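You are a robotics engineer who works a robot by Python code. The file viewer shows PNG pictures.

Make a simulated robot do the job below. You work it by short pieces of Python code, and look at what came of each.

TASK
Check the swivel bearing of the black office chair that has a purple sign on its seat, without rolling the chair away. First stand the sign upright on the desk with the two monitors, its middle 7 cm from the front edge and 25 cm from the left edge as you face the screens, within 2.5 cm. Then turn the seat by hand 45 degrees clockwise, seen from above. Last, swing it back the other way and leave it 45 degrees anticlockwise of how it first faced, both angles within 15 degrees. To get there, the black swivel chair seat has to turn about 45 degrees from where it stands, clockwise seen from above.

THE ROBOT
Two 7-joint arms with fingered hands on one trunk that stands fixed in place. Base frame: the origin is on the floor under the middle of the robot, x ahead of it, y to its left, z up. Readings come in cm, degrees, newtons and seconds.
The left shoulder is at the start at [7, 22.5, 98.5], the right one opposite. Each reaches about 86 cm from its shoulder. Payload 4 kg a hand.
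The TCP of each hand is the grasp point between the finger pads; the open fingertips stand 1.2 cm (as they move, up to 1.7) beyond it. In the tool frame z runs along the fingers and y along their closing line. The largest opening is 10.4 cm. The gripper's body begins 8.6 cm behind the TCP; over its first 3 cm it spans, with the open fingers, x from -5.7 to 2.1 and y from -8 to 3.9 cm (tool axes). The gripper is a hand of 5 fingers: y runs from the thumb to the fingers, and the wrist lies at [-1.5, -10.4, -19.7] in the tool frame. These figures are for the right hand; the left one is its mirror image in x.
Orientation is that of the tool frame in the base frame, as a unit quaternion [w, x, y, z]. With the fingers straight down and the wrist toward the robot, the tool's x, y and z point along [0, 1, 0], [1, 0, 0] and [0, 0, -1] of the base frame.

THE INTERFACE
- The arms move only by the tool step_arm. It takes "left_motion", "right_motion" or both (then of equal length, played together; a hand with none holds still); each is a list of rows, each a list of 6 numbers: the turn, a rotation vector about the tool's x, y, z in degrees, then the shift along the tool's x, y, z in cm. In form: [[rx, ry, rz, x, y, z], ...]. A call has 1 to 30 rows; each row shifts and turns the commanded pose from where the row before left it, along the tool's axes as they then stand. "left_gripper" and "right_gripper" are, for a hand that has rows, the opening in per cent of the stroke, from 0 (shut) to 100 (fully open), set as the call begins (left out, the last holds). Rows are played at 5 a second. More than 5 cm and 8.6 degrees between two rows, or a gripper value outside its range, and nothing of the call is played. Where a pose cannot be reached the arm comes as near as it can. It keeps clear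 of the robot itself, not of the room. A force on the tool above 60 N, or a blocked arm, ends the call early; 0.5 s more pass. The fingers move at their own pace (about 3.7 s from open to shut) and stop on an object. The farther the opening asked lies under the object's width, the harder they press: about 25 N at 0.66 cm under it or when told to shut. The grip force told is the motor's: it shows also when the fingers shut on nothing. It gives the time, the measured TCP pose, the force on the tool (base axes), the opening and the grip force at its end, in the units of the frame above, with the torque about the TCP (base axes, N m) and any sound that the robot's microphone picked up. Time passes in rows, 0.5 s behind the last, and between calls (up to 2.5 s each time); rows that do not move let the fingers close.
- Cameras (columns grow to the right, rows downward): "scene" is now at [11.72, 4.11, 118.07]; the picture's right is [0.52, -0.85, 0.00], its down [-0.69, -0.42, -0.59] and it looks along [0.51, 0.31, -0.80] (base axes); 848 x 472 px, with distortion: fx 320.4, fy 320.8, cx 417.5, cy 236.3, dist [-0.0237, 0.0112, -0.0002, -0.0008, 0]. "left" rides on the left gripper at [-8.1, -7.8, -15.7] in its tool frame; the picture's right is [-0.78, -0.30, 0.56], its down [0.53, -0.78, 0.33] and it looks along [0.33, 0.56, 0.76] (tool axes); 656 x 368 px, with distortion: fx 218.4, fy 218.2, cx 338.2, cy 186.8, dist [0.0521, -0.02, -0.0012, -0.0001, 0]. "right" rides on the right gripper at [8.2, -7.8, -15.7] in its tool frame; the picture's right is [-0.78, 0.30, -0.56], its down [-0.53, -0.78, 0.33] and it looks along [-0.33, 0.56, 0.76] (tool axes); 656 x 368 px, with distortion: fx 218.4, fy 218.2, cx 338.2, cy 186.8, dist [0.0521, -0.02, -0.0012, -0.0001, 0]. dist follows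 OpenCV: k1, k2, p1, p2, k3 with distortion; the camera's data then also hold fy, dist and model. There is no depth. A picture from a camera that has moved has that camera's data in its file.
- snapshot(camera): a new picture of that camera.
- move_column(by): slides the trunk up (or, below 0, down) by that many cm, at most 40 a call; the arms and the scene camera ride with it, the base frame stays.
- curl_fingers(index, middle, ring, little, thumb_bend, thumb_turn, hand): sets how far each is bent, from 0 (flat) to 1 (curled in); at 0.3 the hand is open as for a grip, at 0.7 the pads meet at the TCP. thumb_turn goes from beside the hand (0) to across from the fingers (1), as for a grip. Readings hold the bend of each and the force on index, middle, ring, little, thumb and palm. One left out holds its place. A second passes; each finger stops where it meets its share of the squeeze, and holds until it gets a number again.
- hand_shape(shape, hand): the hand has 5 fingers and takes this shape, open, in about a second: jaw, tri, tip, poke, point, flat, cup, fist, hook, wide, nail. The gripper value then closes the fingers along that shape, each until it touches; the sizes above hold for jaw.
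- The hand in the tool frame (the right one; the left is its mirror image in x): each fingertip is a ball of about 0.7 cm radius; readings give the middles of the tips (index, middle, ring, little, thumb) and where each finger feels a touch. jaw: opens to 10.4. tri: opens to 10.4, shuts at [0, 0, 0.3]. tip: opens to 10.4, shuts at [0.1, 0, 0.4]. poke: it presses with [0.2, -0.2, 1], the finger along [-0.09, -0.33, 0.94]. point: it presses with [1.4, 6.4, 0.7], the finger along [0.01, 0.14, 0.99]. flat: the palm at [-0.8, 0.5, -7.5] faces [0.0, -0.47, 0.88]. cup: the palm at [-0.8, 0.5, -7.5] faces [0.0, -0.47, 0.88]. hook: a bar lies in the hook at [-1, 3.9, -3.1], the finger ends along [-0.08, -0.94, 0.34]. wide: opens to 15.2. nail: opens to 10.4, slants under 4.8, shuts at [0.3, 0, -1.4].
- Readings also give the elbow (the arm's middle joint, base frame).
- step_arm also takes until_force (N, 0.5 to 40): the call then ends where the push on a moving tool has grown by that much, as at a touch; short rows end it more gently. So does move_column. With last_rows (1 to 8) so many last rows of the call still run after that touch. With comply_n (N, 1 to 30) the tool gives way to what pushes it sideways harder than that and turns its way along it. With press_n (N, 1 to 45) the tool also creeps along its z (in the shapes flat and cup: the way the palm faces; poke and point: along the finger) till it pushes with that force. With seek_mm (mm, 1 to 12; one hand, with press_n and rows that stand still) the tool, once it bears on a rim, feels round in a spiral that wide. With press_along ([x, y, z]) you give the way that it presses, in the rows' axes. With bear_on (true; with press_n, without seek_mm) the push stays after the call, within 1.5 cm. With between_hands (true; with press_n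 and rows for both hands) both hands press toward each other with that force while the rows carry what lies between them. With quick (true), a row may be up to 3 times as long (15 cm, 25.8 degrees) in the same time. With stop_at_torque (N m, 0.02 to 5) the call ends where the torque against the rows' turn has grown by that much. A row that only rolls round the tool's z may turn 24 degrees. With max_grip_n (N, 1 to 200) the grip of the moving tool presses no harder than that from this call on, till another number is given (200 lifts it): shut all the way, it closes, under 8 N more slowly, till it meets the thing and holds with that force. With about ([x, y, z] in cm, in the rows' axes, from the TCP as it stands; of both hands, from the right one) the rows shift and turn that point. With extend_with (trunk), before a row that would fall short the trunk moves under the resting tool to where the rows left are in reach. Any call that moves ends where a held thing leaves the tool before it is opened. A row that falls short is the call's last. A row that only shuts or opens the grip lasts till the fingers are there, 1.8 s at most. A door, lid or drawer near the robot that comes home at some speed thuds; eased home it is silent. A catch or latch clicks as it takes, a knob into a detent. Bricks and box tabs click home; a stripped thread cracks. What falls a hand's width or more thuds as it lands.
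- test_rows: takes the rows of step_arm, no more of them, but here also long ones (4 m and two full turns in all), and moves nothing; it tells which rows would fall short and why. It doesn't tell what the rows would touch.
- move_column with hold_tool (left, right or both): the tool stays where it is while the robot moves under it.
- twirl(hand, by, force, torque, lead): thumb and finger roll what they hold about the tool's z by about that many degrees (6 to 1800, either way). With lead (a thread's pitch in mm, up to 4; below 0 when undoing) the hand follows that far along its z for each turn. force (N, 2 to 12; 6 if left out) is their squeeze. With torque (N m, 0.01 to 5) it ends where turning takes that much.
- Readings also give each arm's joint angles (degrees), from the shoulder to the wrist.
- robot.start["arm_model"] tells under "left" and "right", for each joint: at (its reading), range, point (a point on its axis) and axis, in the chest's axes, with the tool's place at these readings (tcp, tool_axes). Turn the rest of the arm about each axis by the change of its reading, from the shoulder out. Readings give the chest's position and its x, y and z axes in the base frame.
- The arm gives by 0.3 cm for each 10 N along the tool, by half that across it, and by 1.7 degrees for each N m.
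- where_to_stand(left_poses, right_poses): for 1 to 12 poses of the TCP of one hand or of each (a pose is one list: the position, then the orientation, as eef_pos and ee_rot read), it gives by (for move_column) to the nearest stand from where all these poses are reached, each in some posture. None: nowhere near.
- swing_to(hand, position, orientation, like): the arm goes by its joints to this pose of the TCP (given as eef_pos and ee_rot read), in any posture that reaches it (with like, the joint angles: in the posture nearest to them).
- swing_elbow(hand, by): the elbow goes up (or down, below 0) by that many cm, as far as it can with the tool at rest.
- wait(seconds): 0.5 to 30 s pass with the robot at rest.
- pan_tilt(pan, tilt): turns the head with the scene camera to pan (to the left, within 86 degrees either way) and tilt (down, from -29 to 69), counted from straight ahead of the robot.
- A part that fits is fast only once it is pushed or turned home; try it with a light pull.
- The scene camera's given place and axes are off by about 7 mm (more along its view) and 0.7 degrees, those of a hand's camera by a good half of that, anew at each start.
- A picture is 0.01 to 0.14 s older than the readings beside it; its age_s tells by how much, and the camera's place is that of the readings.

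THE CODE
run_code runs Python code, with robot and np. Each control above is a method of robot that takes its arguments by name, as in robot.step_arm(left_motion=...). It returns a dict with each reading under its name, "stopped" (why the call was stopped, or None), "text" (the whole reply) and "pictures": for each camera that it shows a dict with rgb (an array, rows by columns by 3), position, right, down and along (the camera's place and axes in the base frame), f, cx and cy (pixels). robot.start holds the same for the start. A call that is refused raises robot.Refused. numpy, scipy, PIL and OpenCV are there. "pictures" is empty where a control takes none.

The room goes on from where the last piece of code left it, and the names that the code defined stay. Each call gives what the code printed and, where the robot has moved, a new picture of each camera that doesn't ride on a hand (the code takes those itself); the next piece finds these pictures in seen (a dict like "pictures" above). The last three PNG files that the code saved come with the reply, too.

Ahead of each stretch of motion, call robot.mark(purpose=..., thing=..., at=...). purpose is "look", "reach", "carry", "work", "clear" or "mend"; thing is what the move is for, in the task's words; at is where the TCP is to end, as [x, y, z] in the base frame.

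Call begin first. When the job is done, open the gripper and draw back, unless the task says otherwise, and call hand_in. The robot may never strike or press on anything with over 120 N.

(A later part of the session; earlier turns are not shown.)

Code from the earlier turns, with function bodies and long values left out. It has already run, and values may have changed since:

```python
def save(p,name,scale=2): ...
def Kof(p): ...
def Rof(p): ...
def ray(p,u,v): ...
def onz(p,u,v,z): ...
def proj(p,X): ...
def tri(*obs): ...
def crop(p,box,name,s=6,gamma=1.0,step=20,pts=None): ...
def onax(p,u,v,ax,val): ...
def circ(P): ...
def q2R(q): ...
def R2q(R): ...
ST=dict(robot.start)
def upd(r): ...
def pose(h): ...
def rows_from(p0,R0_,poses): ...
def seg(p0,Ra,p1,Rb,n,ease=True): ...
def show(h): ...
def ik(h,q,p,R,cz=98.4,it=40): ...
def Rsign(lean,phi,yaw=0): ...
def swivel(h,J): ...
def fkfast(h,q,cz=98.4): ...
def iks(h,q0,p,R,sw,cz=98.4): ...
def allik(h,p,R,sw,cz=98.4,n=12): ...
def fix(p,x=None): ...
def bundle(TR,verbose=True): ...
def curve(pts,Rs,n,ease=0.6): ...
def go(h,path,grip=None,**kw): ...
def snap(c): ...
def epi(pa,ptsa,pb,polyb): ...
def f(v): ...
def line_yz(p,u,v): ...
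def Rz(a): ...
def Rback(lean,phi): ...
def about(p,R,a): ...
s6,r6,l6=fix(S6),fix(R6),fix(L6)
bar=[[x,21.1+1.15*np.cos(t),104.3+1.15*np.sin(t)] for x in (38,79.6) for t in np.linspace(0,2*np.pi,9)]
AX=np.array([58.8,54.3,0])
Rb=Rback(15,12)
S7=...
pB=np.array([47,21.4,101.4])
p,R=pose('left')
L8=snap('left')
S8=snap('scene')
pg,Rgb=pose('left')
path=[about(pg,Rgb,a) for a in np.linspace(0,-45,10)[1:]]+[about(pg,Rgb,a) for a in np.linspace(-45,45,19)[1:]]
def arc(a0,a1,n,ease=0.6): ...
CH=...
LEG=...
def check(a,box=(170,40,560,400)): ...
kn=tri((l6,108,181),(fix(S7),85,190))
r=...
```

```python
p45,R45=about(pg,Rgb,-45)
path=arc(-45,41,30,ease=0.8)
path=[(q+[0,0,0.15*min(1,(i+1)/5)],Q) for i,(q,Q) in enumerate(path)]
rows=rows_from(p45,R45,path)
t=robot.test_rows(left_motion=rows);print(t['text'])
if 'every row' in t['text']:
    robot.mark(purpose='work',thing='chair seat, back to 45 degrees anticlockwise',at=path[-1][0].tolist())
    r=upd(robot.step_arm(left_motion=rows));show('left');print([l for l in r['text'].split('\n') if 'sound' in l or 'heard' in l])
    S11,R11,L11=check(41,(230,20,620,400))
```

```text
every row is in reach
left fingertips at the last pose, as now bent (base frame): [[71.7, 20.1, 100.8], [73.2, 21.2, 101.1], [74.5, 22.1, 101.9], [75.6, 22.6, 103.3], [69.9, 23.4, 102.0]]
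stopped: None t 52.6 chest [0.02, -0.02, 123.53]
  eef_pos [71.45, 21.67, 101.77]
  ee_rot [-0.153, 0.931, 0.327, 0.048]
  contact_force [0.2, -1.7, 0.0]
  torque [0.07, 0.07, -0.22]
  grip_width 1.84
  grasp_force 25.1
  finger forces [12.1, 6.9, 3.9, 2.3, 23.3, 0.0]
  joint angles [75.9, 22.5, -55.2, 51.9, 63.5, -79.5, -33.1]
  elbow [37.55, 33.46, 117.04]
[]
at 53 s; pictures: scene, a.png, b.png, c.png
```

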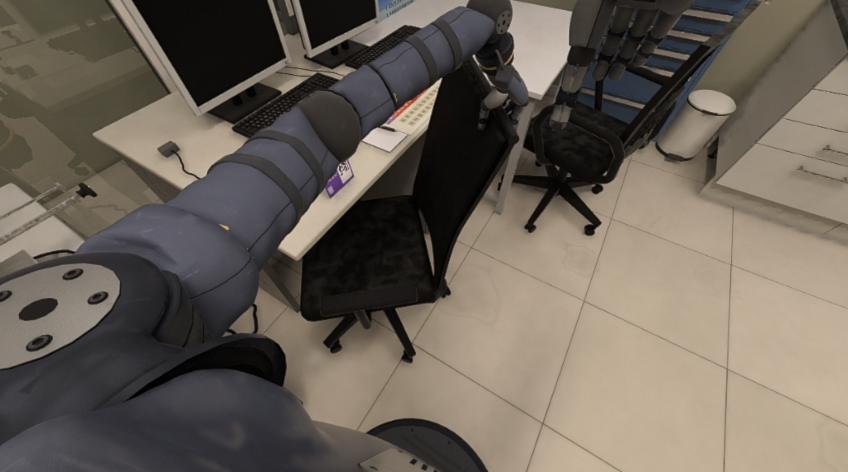

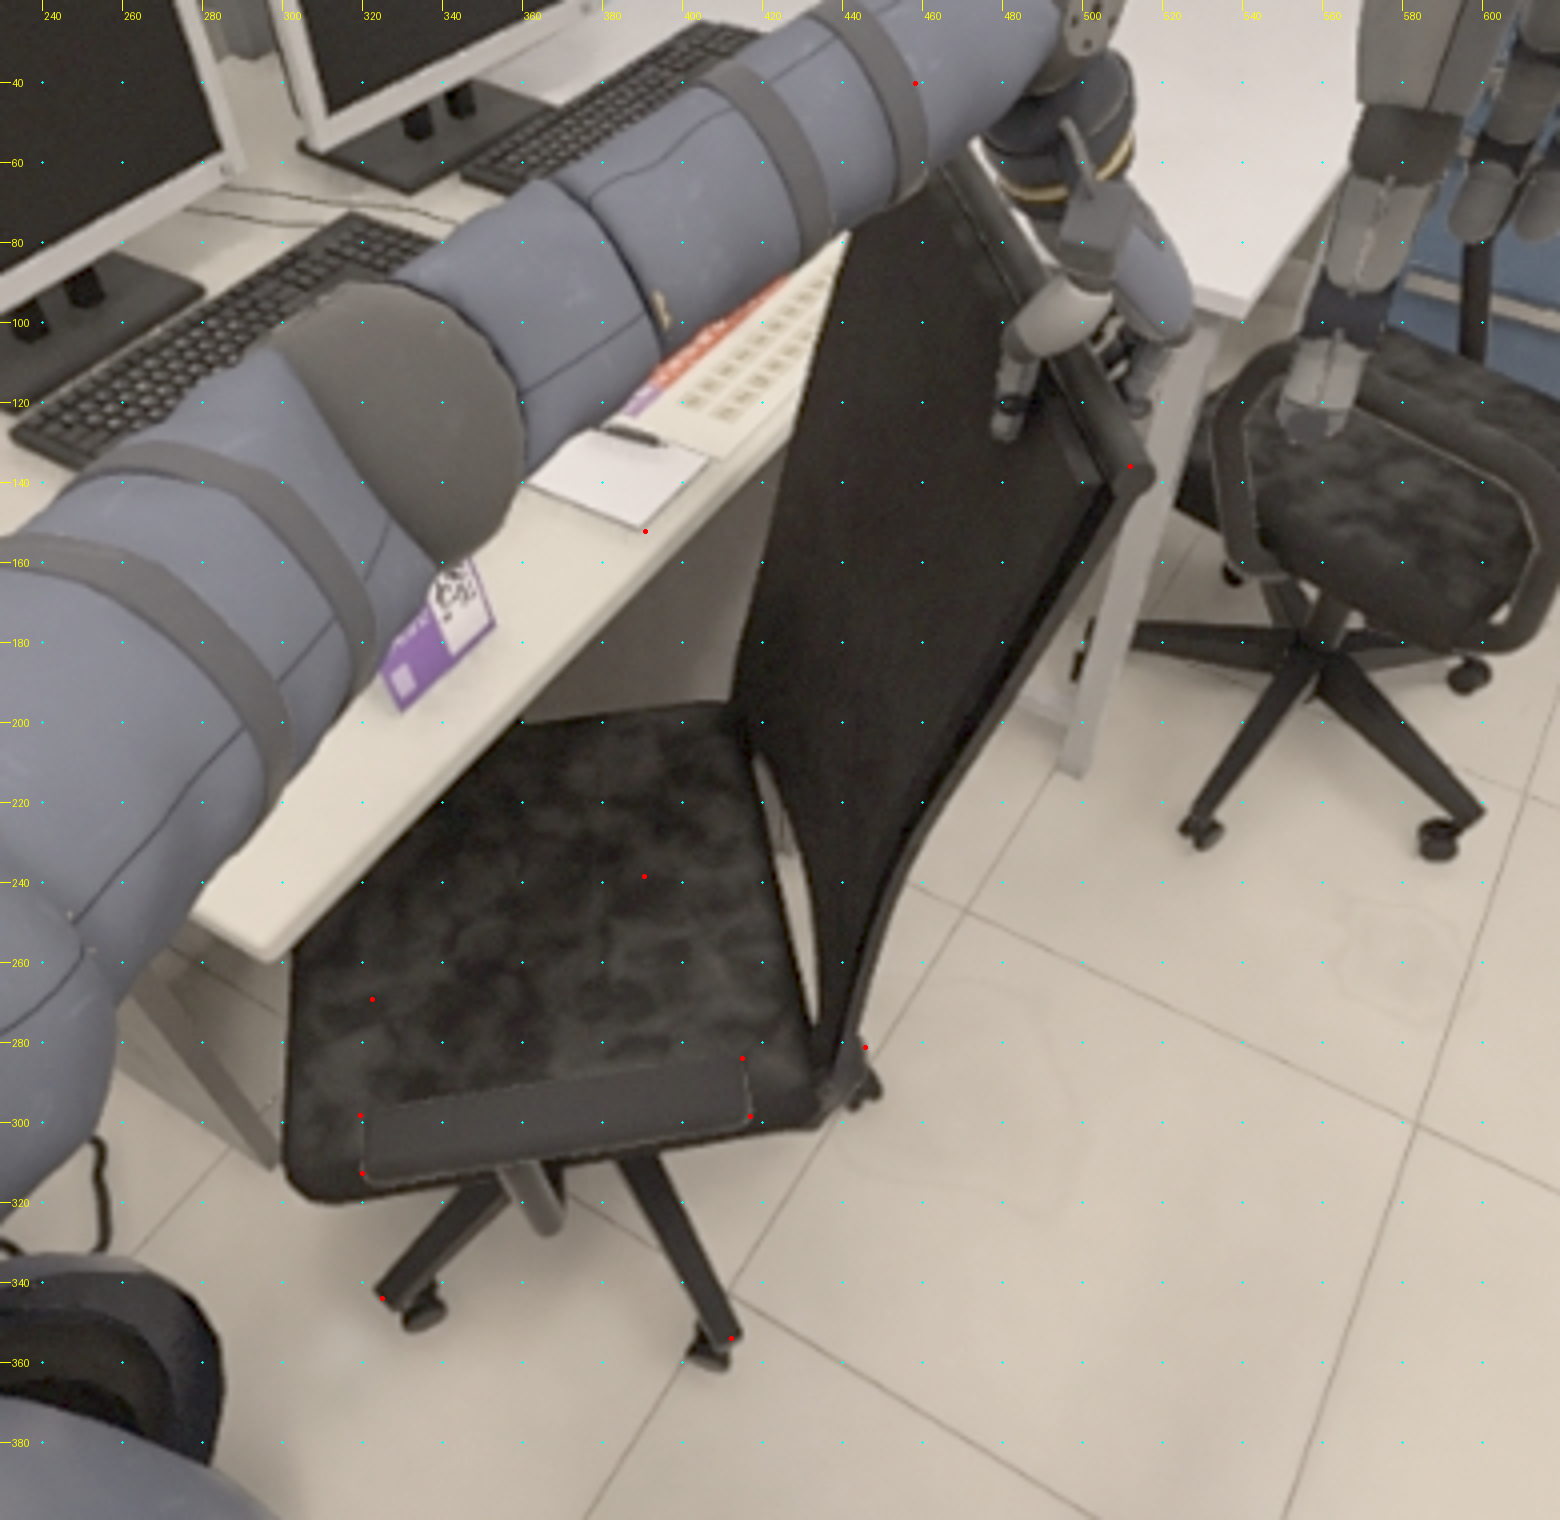

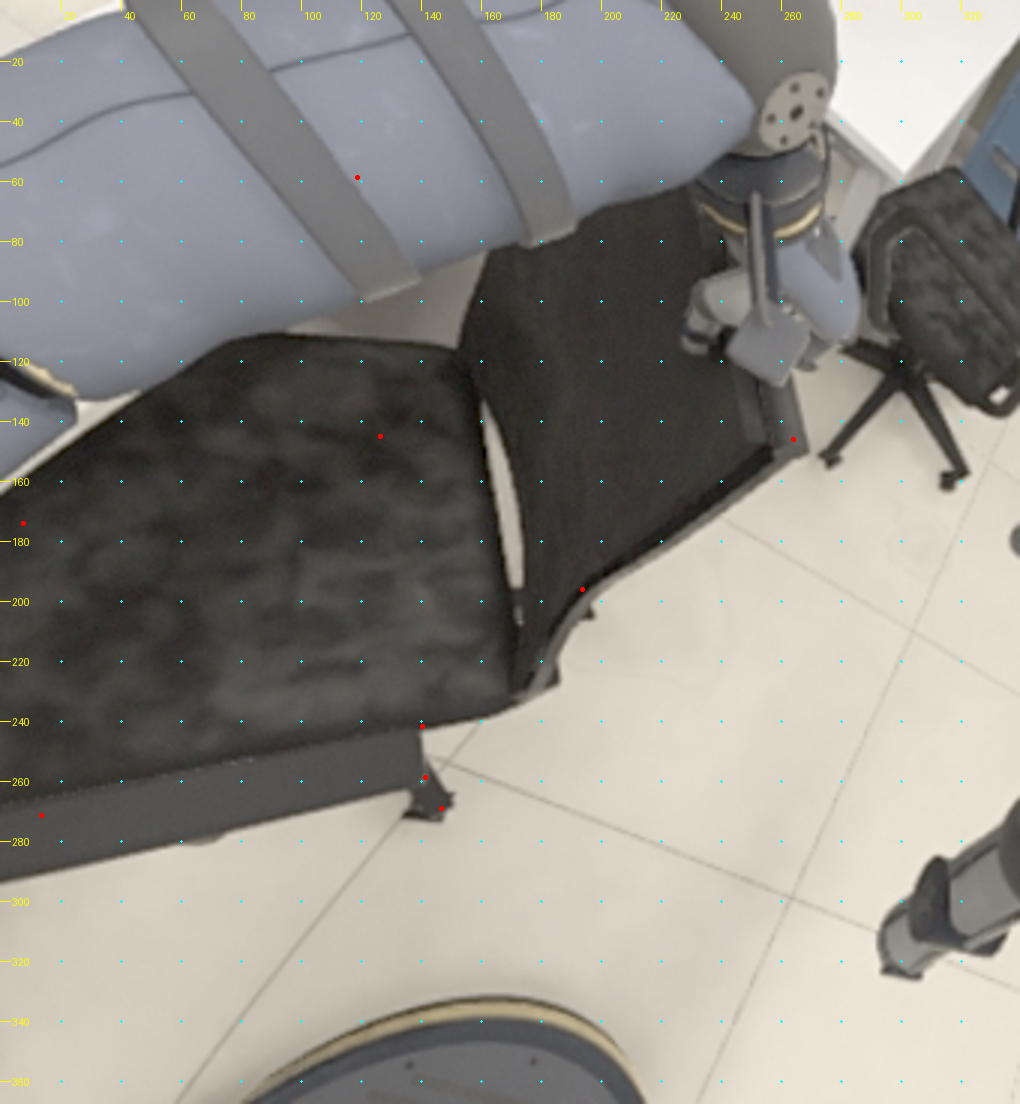

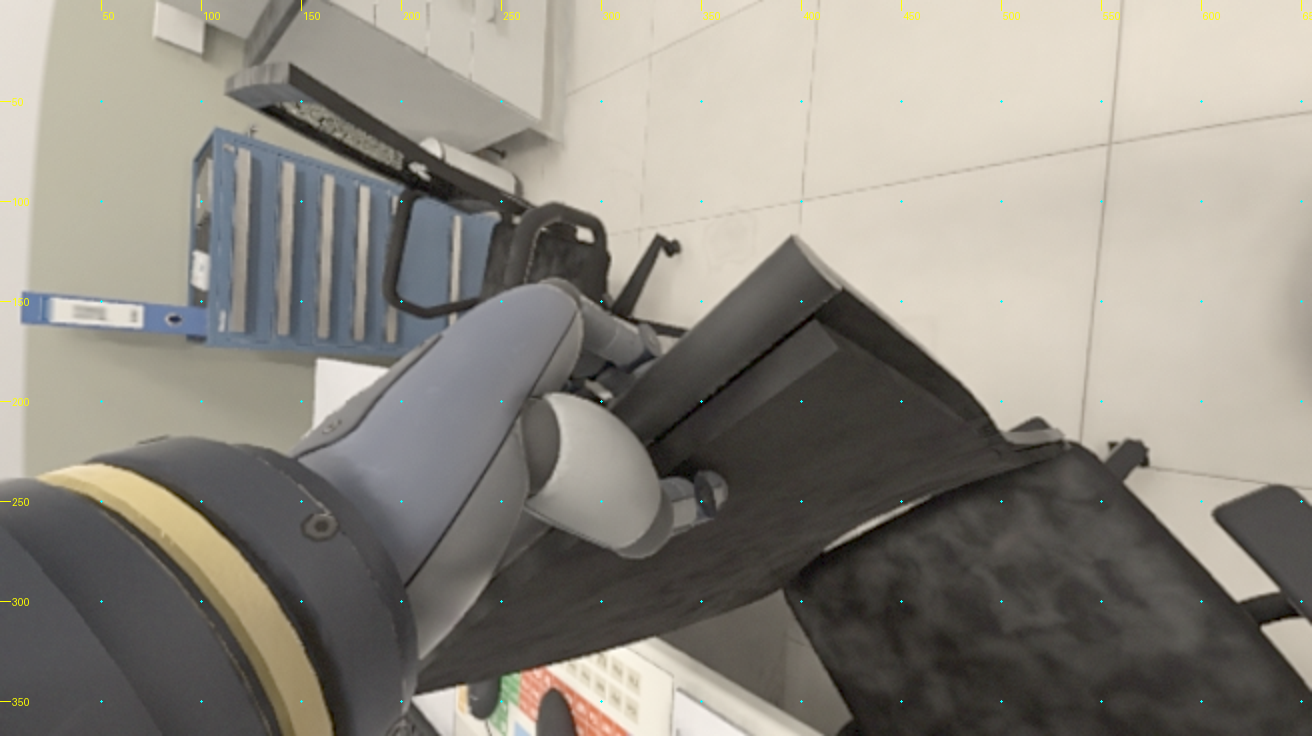

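```python
p,R=pose('left');pE=np.array([55,25,115.])
path=curve([p,p-R[:,2]*7.5,p-R[:,2]*12+[-4,1,0],pE],[R]*4,14)
t=robot.test_rows(left_motion=rows_from(p,R,path));print(t['text'])
robot.mark(purpose='clear',thing='black office chair',at=pE.tolist())
r=upd(robot.step_arm(left_motion=[[0]*6],left_gripper=62));show('left')
if ST['left_grip_width']>5 and 'every row' in t['text']:
    r=go('left',path,grip=100)
S12,R12,L12=check(41,(230,20,620,400))
```

```text
every row is in reach
left fingertips at the last pose, as now bent (base frame): [[55.3, 23.4, 114.1], [56.8, 24.5, 114.4], [58.0, 25.3, 115.1], [59.1, 25.8, 116.5], [53.4, 26.5, 115.2]]
stopped: None t 54.0 chest [-0.03, -0.01, 123.53]
  eef_pos [71.37, 21.76, 101.88]
  ee_rot [-0.153, 0.93, 0.33, 0.048]
  contact_force [0.1, -0.7, -0.1]
  torque [0.02, 0.02, 0.02]
  grip_width 6.43
  grasp_force 0.0
  finger forces [0.0, 0.0, 0.0, 0.0, 0.0, 0.1]
  joint angles [75.9, 22.7, -55.2, 52.2, 63.3, -79.4, -32.6]
  elbow [37.21, 33.69, 117.32]
stopped: None t 57.2 chest [0.05, -0.02, 123.37]
  eef_pos [54.73, 25.03, 114.85]
  ee_rot [-0.152, 0.932, 0.325, 0.049]
  contact_force [0.2, -0.9, 0.7]
  torque [0.0, 0.02, -0.02]
  grip_width 9.58
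  grasp_force 0.1
  finger forces [0.0, 0.1, 0.0, 0.0, 0.1, 0.0]
  joint angles [77.3, 45.9, -47.8, 98.5, 76.7, -100.4, -10.6]
  elbow [30.41, 45.28, 119.19]
at 58 s; pictures: scene, a.png, b.png, c.png
```

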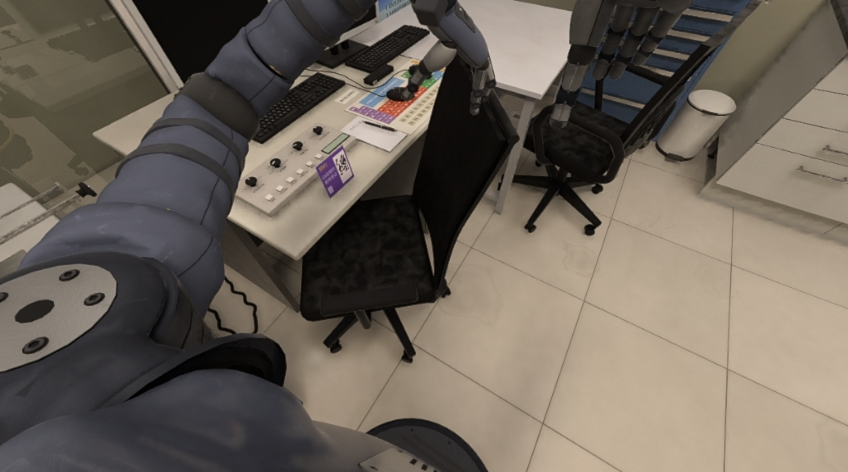

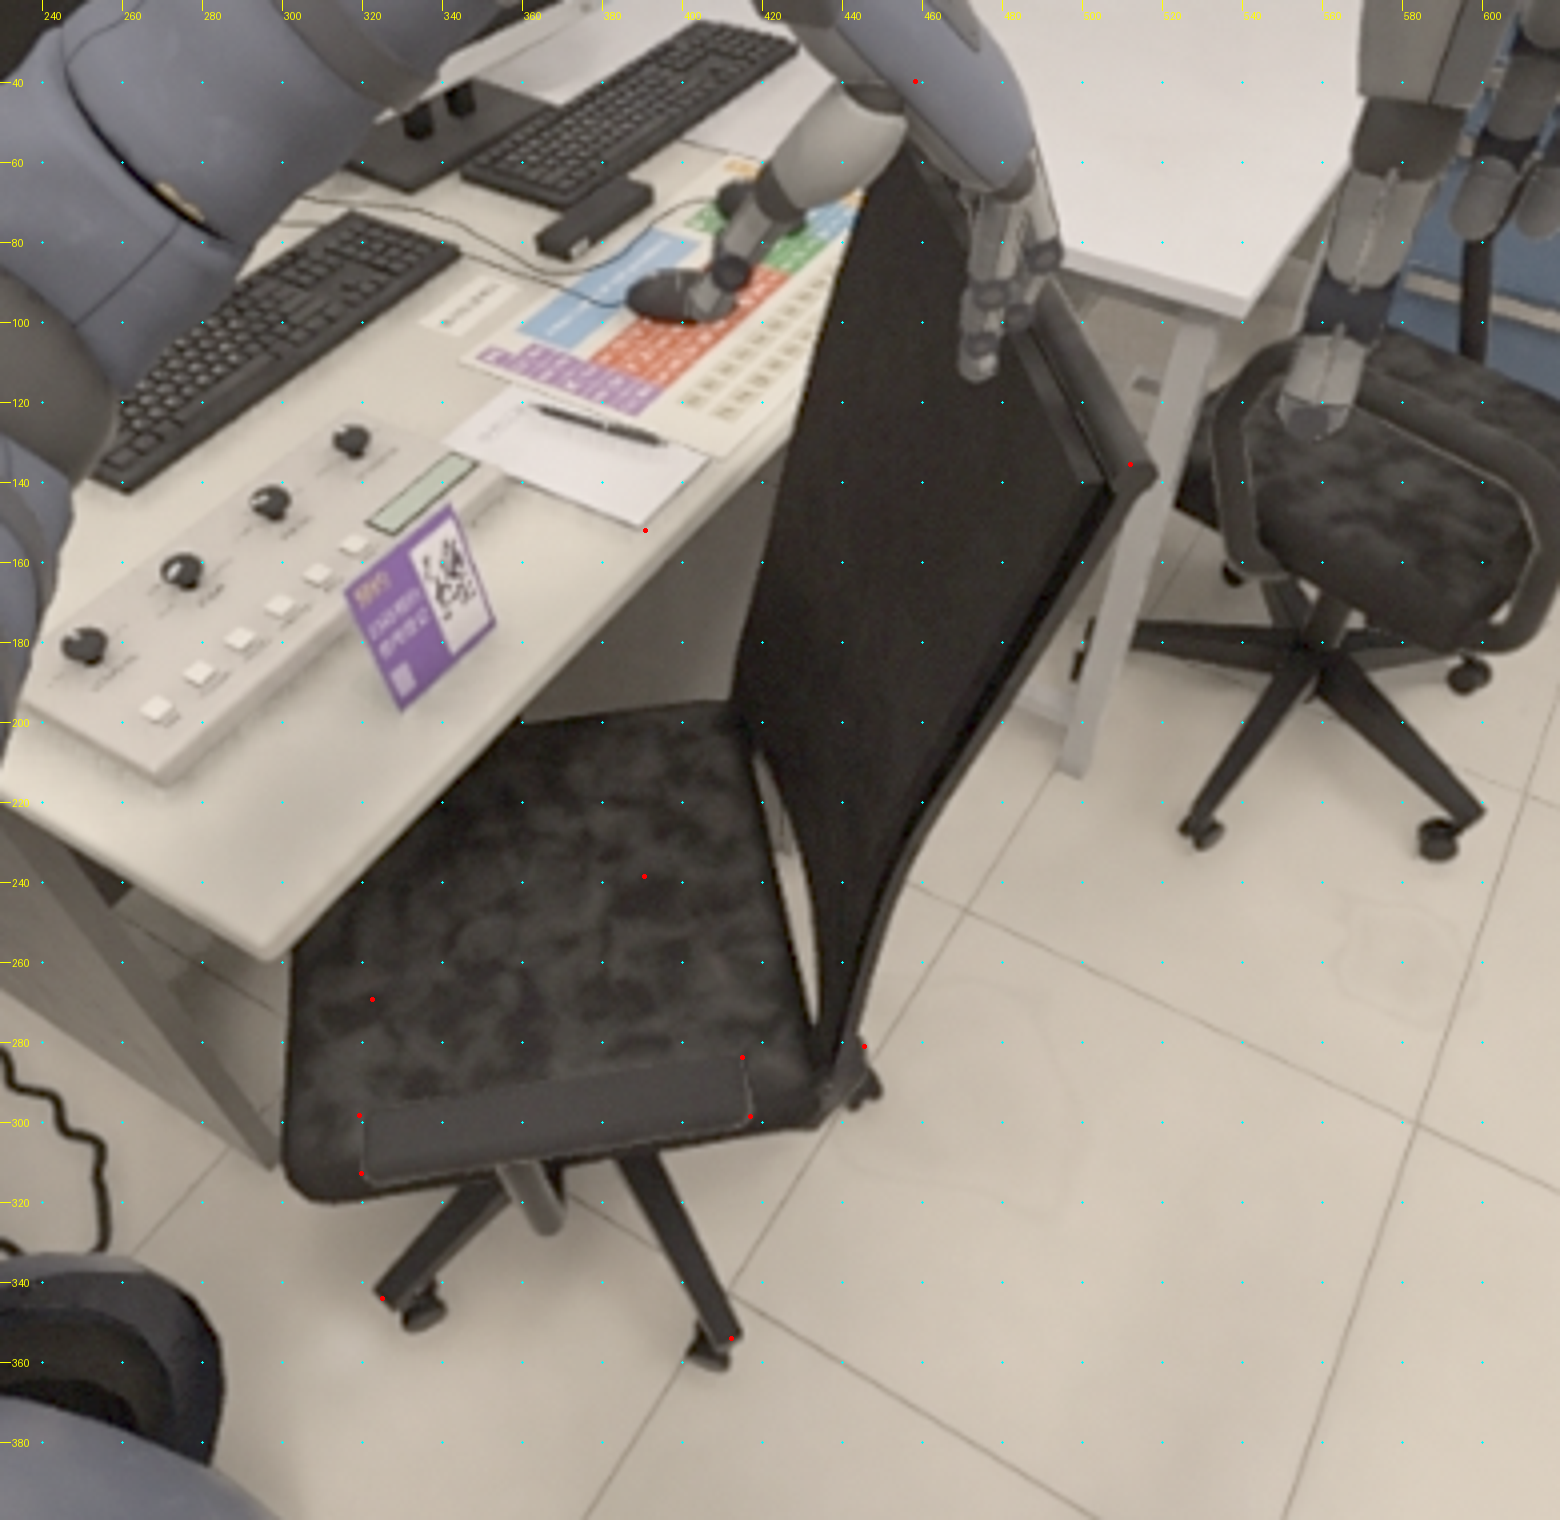

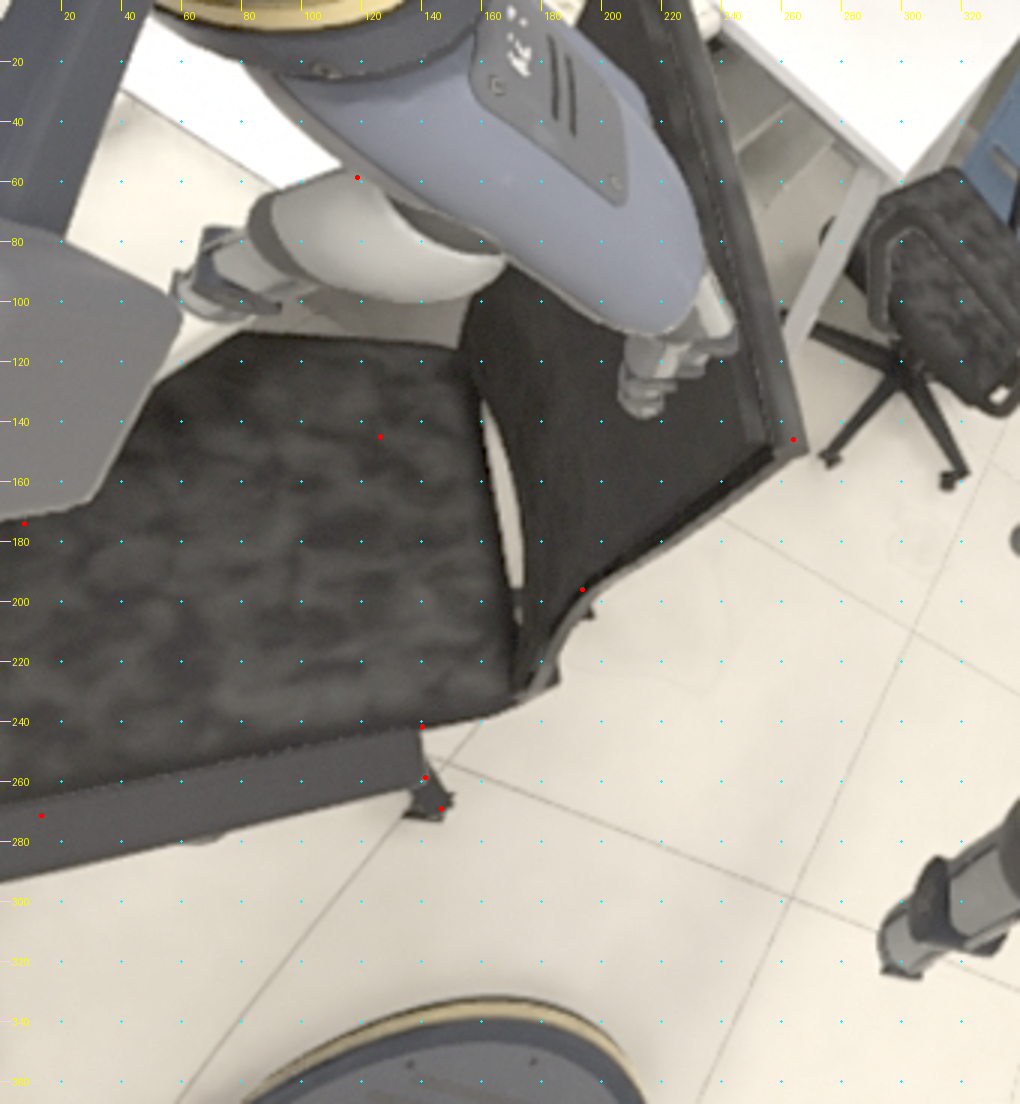

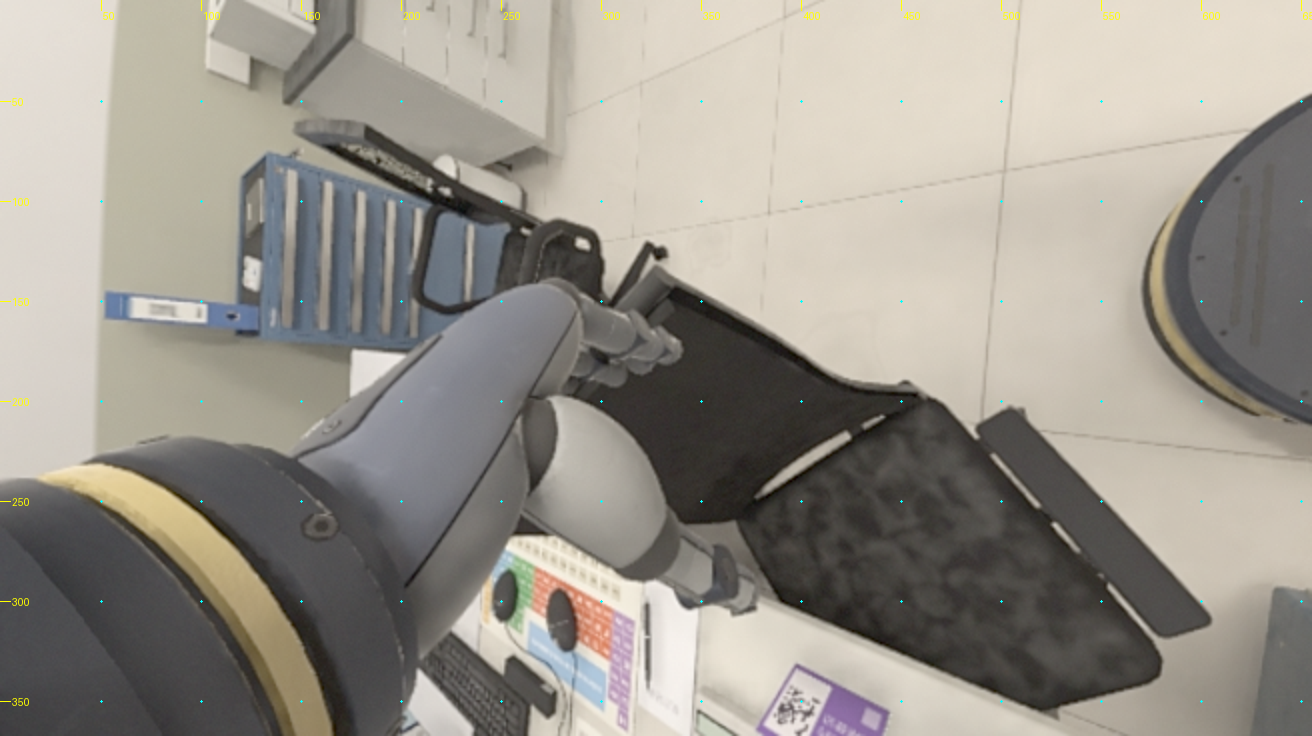

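```python
s12=fix(S12)
bl=onz(s12,329.5,197.5,76.6);br=onz(s12,353.3,175.3,76.6);dc=onz(s12,295.5,259.8,74.6);print(bl,br,dc)
m=(bl+br)/2;print('from left',m[0]-32.8,m[0]-dc[0],'from front: plate middle',m[1]+1.1-52.6,'foot middle',m[1]+2.5-52.6)
a0=onz(s6,261.5,271,63.5)-onz(s6,329,316,63.5);a1=onz(s12,321,314.5,63.5)-onz(s12,416.5,300,63.5)
print('seat angle',np.degrees(np.arctan2(a1[1],a1[0])-np.arctan2(a0[1],a0[0])))
```

```text
[52.57 58.23 76.6 ] [63.19 58.01 76.6 ] [32.87 53.24 74.6 ]
from left 25.083568751411576 25.00964986407164 from front: plate middle 6.619275986346139 foot middle 8.019275986346138
seat angle 41.147063349782535
at 58 s; pictures: none, as the robot has not moved
```

Request:
hand_in()

```text
Handed in.
```

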